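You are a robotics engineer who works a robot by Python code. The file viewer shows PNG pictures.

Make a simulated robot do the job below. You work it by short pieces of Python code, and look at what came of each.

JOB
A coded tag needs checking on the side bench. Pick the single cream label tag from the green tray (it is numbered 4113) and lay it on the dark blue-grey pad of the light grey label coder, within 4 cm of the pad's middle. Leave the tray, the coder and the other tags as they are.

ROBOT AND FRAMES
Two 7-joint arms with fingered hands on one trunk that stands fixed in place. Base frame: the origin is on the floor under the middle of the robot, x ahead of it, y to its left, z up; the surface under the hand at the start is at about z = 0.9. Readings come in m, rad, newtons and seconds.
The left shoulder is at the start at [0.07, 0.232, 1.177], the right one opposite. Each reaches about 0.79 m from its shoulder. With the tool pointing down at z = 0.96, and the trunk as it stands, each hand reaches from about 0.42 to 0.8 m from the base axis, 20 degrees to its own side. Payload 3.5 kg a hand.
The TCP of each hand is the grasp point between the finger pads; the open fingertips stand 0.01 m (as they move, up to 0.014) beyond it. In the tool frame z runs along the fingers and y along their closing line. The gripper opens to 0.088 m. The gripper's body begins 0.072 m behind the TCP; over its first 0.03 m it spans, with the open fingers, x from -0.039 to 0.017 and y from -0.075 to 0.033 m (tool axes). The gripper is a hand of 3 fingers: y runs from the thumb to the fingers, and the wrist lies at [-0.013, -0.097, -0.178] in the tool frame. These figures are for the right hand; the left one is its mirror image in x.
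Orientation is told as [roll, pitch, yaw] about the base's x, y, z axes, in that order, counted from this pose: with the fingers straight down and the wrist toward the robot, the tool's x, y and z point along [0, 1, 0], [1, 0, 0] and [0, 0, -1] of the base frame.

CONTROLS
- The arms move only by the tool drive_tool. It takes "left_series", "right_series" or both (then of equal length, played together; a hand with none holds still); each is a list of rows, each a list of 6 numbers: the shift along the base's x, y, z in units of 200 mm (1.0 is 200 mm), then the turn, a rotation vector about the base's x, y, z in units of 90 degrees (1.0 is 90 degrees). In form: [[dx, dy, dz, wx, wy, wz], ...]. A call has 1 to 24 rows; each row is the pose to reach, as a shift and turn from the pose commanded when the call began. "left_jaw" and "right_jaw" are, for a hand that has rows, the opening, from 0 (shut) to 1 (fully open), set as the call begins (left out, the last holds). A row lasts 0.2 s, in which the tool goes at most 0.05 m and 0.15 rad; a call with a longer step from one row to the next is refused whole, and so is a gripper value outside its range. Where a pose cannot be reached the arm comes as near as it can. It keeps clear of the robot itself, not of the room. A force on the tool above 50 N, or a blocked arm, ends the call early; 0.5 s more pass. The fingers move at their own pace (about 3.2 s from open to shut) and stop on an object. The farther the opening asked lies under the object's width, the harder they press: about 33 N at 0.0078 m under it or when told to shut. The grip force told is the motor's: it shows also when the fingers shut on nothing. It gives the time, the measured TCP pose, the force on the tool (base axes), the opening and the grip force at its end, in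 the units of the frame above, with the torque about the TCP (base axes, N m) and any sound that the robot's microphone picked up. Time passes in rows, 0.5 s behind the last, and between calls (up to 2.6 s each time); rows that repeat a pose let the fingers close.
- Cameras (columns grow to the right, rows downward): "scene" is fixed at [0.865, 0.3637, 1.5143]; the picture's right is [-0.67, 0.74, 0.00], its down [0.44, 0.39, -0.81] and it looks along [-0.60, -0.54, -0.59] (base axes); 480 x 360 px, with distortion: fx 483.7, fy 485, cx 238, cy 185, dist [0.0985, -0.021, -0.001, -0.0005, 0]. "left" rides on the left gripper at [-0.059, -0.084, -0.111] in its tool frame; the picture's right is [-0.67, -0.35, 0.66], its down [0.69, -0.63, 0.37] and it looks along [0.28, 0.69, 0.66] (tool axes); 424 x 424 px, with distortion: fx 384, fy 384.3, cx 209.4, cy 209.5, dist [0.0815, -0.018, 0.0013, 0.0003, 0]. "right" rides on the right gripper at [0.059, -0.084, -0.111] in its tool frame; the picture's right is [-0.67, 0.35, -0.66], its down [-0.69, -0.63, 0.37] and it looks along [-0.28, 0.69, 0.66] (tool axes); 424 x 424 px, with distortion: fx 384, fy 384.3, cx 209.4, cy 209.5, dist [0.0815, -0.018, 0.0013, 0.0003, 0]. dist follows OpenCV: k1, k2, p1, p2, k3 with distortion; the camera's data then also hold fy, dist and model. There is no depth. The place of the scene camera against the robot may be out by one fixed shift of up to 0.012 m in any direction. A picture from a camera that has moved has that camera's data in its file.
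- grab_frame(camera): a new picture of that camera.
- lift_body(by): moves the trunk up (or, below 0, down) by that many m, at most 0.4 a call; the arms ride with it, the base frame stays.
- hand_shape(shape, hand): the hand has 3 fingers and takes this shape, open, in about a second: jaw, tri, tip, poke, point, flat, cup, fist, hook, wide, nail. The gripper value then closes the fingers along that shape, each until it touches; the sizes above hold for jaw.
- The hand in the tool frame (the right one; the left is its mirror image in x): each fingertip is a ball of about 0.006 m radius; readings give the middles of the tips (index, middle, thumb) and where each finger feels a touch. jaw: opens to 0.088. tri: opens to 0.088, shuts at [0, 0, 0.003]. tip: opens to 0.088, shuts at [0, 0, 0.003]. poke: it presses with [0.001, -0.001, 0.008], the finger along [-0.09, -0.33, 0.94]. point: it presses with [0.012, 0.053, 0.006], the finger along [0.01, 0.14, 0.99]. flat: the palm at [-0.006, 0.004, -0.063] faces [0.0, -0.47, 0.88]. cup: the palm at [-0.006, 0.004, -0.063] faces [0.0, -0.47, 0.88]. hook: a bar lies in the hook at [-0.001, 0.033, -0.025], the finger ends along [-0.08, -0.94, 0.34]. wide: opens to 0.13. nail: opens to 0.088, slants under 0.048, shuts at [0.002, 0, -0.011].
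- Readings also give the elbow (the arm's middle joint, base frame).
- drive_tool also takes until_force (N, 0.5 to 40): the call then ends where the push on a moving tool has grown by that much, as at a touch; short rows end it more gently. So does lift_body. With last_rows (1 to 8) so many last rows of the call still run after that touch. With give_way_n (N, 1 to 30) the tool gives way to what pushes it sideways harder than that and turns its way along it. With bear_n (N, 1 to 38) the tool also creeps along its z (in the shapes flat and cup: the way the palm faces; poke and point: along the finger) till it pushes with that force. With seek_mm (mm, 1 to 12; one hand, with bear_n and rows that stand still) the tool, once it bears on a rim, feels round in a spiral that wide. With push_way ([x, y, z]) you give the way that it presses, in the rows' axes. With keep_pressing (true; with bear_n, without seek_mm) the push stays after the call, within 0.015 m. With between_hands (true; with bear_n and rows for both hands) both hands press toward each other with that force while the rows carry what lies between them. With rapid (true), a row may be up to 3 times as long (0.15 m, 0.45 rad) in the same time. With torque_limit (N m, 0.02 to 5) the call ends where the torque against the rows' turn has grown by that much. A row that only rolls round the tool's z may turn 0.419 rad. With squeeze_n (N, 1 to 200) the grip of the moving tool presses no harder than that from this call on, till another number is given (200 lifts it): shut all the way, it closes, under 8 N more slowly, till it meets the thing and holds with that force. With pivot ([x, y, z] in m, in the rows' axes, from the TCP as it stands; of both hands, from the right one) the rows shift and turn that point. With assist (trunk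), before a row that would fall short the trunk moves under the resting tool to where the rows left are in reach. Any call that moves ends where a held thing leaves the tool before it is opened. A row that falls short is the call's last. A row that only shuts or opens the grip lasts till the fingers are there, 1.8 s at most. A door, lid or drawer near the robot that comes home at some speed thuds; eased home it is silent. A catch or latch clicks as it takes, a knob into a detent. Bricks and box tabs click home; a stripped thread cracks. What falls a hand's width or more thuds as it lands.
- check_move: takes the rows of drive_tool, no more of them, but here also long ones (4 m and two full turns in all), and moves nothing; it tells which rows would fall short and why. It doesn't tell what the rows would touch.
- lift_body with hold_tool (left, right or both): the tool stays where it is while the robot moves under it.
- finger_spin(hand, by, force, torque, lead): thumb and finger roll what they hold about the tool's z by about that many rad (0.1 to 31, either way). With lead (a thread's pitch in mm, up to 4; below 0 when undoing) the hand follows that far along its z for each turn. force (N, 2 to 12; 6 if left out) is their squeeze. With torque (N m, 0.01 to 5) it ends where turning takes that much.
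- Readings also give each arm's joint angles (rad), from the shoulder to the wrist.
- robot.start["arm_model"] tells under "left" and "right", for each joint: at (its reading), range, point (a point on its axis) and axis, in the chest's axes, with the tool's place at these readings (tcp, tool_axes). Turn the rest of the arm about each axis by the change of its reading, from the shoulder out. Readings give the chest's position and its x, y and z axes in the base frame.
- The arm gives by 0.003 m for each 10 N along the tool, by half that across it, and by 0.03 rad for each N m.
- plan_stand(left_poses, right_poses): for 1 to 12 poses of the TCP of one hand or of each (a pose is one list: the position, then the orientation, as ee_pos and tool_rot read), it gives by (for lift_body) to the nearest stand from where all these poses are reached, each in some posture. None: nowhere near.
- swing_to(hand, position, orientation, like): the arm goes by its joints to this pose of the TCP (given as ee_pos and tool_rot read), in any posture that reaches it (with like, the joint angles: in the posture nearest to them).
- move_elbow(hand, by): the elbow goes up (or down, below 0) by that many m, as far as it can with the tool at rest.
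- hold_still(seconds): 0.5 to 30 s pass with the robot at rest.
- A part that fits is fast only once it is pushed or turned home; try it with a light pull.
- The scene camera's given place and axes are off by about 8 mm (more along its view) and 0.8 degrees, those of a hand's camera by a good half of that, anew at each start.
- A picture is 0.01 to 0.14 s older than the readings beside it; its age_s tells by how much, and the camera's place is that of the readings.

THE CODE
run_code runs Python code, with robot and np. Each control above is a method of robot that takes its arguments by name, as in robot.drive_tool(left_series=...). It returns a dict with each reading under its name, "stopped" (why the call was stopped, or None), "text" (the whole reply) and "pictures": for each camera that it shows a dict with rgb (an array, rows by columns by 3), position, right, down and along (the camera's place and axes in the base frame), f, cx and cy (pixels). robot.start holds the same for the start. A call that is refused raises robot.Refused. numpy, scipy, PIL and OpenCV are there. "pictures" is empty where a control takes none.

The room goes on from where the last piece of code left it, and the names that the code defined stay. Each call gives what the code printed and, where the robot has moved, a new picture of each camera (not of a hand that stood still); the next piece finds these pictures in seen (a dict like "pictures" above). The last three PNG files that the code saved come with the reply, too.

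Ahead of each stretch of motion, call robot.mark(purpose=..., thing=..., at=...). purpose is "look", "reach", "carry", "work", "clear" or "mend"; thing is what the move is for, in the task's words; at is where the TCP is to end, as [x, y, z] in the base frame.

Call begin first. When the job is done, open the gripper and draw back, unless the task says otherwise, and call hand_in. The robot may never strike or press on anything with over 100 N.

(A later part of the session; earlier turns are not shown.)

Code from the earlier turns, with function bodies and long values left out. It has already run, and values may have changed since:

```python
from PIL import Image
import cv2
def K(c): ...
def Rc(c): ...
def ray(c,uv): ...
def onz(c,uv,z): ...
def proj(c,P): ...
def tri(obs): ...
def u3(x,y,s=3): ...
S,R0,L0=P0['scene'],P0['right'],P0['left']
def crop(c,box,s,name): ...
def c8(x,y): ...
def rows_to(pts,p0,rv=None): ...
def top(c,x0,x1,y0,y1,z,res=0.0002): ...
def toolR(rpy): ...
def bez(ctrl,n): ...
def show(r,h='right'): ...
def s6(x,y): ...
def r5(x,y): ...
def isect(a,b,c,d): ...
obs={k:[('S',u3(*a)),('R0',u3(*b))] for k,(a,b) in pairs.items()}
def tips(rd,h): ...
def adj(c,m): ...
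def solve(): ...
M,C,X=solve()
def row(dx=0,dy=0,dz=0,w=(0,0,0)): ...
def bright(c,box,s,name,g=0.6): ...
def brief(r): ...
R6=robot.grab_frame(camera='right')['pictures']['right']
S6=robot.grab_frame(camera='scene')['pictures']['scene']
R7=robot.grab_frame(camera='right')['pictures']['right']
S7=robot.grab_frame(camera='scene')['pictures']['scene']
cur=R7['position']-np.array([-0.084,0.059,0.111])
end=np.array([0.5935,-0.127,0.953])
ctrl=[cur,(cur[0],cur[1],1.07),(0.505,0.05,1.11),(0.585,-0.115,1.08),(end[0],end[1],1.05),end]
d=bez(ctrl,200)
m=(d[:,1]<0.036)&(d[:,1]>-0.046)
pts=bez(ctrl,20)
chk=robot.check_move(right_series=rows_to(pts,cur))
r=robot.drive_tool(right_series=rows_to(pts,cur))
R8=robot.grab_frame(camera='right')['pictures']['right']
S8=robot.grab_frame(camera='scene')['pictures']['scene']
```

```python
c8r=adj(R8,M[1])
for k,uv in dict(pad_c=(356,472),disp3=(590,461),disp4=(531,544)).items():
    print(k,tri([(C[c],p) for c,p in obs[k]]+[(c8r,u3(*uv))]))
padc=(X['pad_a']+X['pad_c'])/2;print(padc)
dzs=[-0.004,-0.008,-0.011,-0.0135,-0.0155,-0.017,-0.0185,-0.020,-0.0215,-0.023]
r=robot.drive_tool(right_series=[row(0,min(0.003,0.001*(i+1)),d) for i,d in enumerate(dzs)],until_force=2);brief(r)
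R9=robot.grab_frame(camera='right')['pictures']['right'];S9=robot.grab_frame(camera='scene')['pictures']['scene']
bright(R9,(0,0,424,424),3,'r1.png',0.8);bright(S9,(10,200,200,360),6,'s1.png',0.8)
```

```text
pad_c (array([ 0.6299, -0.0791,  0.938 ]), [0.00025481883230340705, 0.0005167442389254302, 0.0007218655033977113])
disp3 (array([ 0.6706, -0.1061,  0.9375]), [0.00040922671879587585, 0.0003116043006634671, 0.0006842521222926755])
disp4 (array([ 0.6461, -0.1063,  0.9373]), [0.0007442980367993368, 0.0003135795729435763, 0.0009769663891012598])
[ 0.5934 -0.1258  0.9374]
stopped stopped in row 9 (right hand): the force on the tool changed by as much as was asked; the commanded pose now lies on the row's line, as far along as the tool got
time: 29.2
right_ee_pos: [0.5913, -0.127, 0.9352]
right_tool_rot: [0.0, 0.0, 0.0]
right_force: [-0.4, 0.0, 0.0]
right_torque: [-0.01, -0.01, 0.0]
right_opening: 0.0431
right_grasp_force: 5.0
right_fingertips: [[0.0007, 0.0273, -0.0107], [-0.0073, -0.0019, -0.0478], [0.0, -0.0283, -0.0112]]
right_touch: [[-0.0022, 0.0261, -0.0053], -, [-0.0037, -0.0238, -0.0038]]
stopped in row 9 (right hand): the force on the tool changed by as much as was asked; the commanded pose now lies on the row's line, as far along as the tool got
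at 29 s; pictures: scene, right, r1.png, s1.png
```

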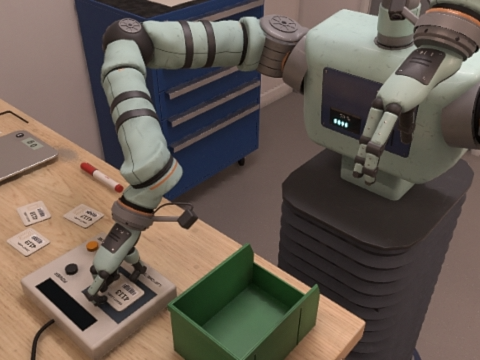

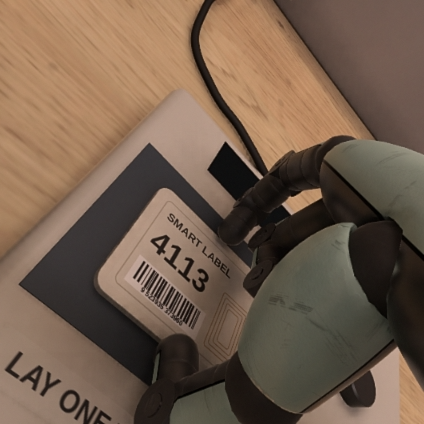

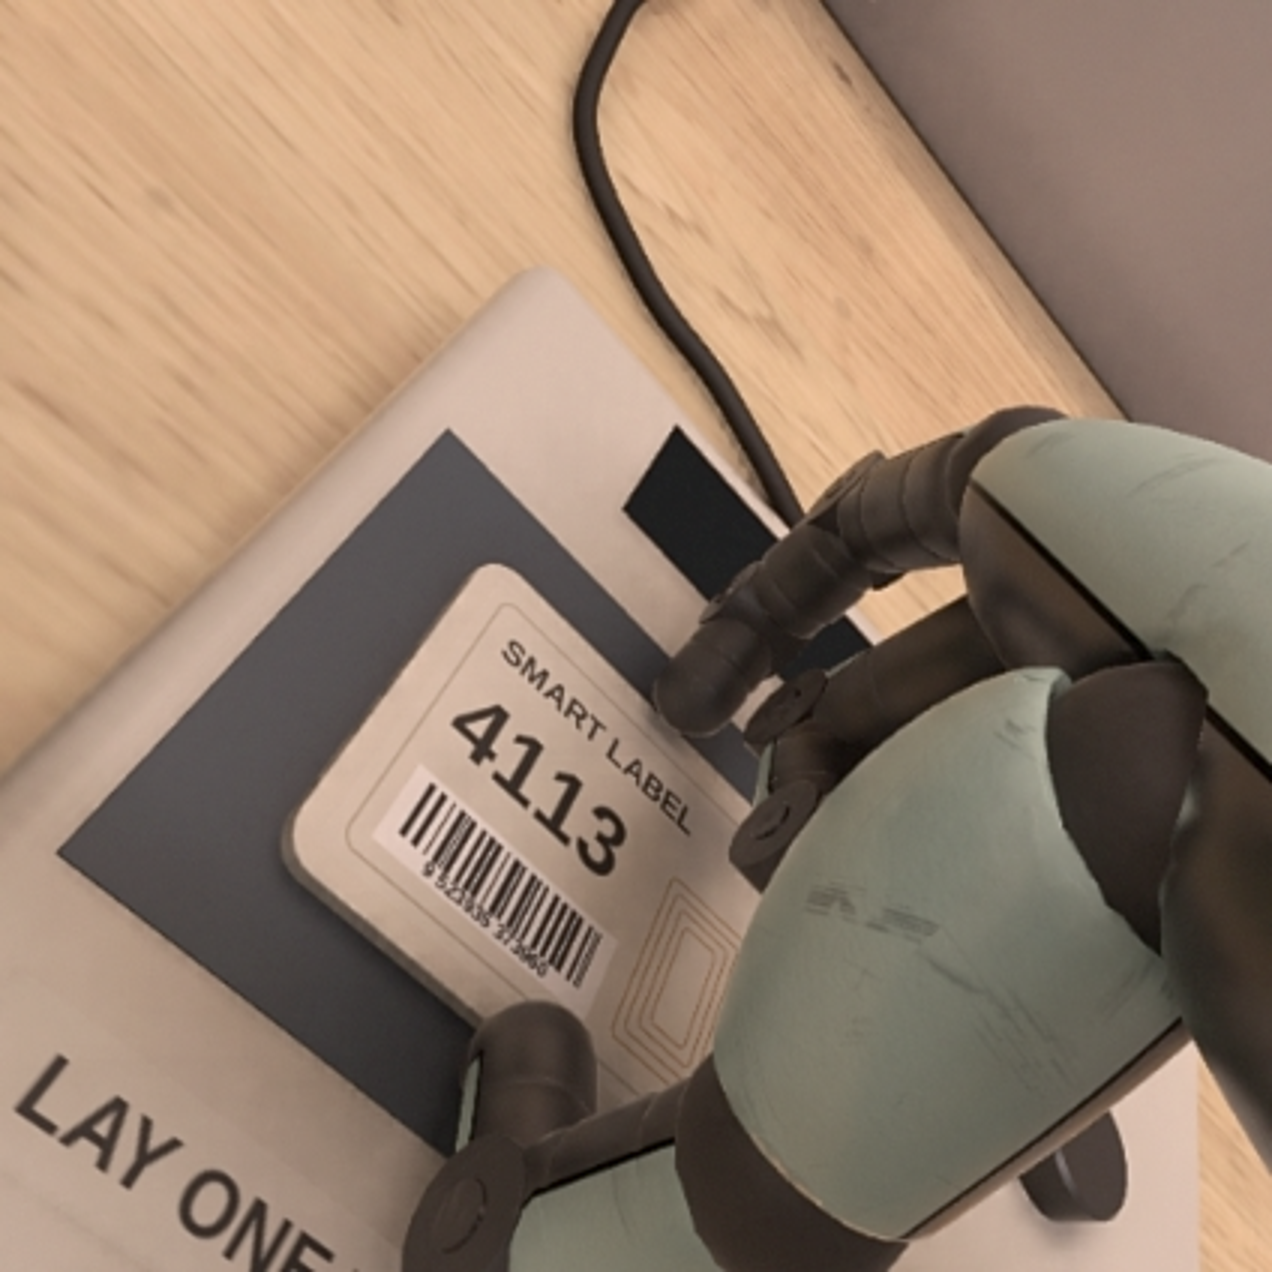

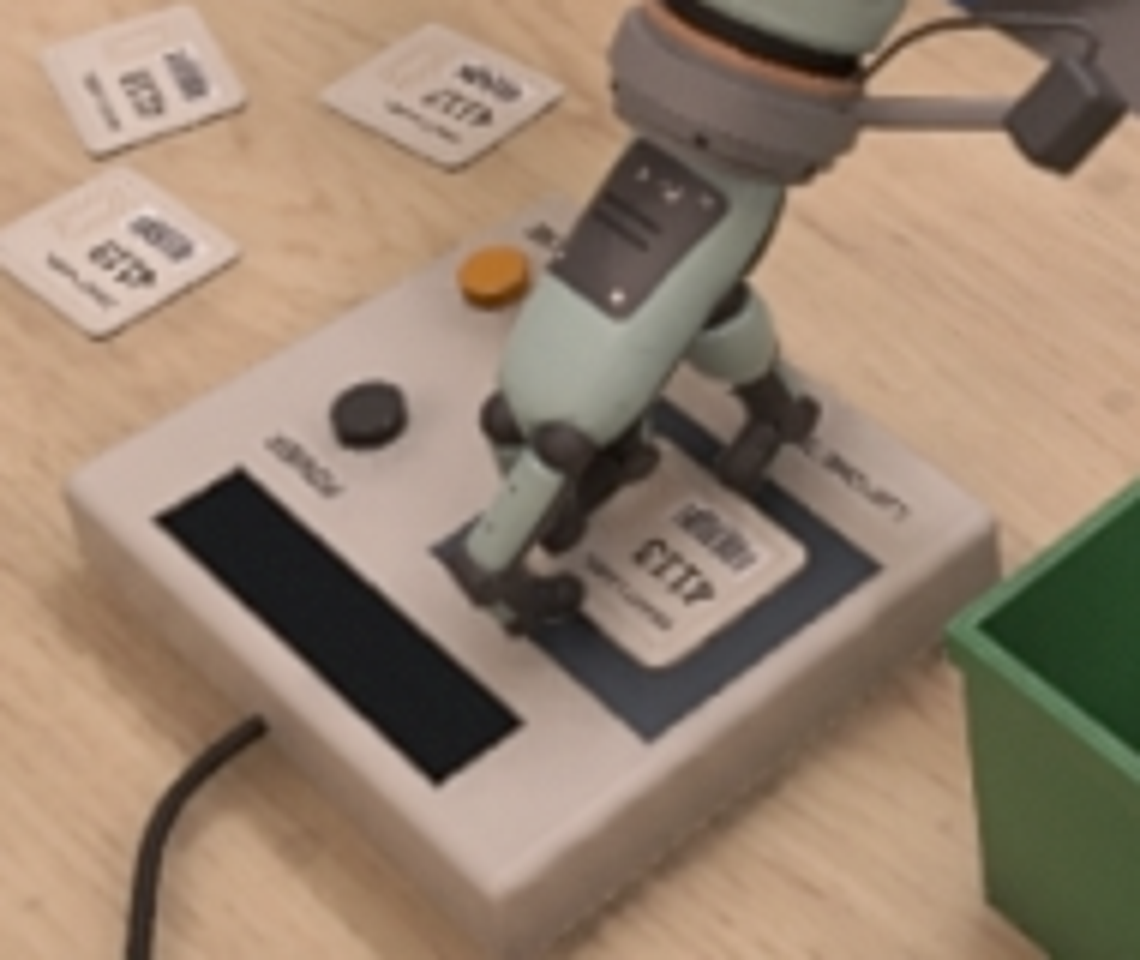

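```python
robot.mark(purpose='clear',thing='cream label tag 4113 on the pad',at=[0.53,-0.17,1.10])
r=robot.drive_tool(right_series=[row(dz=0.0005),row(dz=0.002),row(dz=0.004)],right_jaw=0.63);brief(r)
assert r['right_opening']>0.053 and r['right_grasp_force']<1.5
cur=np.array(r['right_ee_pos'])
pts=bez([cur,cur+[0,0,0.10],(0.53,-0.17,1.10)],8)
r=robot.drive_tool(right_series=rows_to(pts,cur),right_jaw=1.0);brief(r)
RA=robot.grab_frame(camera='right')['pictures']['right'];SA=robot.grab_frame(camera='scene')['pictures']['scene']
cs=dict(C['S']);cs['rgb']=SA['rgb']
tv=top(cs,padc[0]-0.07,padc[0]+0.07,padc[1]-0.07,padc[1]+0.07,0.939).copy()
cv2.drawMarker(tv,(350,350),(255,0,0),cv2.MARKER_CROSS,20,2);cv2.circle(tv,(350,350),200,(255,0,0),1)
Image.fromarray(tv).save('top.png')
Image.fromarray(np.hstack([S['rgb'][90:,:370],SA['rgb'][90:,:370]])).resize((1480,540),Image.LANCZOS).save('cmp.png')
```

```text
stopped None
time: 31.0
right_ee_pos: [0.5911, -0.1259, 0.9392]
right_tool_rot: [0.0, 0.0, 0.0]
right_force: [0.3, 0.5, -0.8]
right_torque: [0.0, -0.01, 0.0]
right_opening: 0.0559
right_grasp_force: 0.0
right_fingertips: [[0.0007, 0.0336, -0.0053], [-0.0071, -0.0026, -0.0395], [0.0009, -0.035, -0.0072]]

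stopped None
time: 33.8
right_ee_pos: [0.5305, -0.1686, 1.0988]
right_tool_rot: [0.0, 0.0, 0.0]
right_force: [-0.1, 0.6, -0.1]
right_torque: [0.01, 0.02, -0.03]
right_opening: 0.0766
right_grasp_force: 0.1
right_fingertips: [[-0.001, 0.0489, 0.0019], [-0.0071, -0.0026, -0.0395], [0.0008, -0.0508, 0.0005]]
at 35 s; pictures: scene, right, top.png, cmp.png
```

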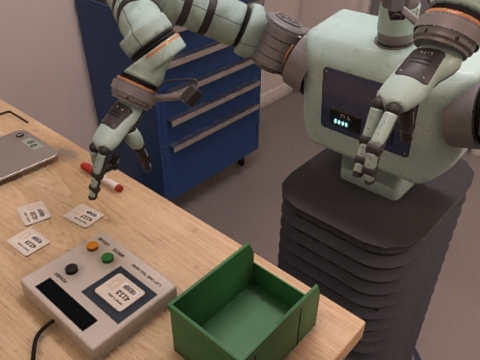

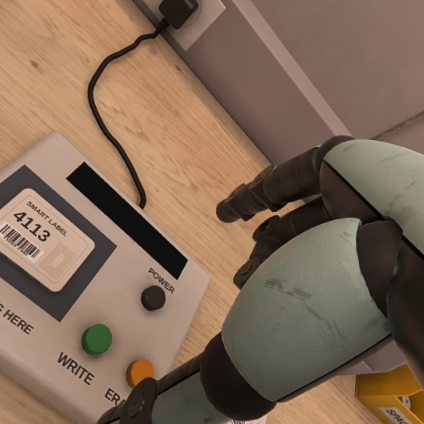

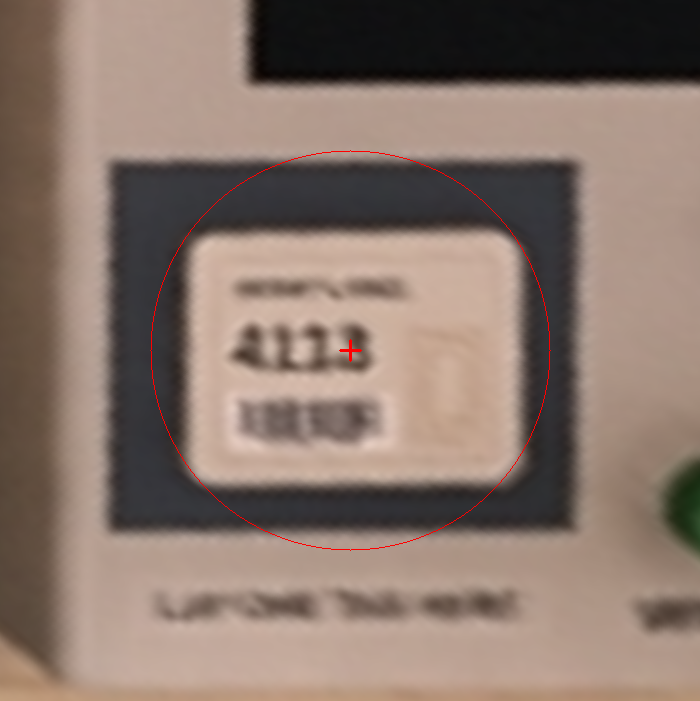

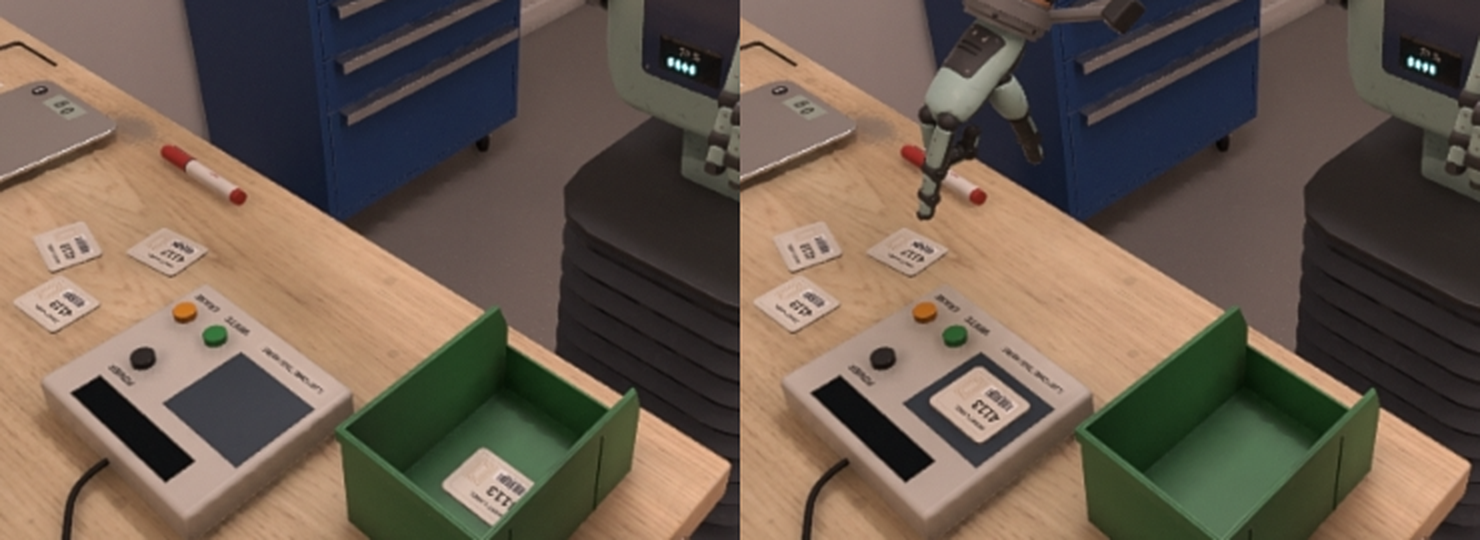

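Request:
hand_in()

```text
Handed in.
```

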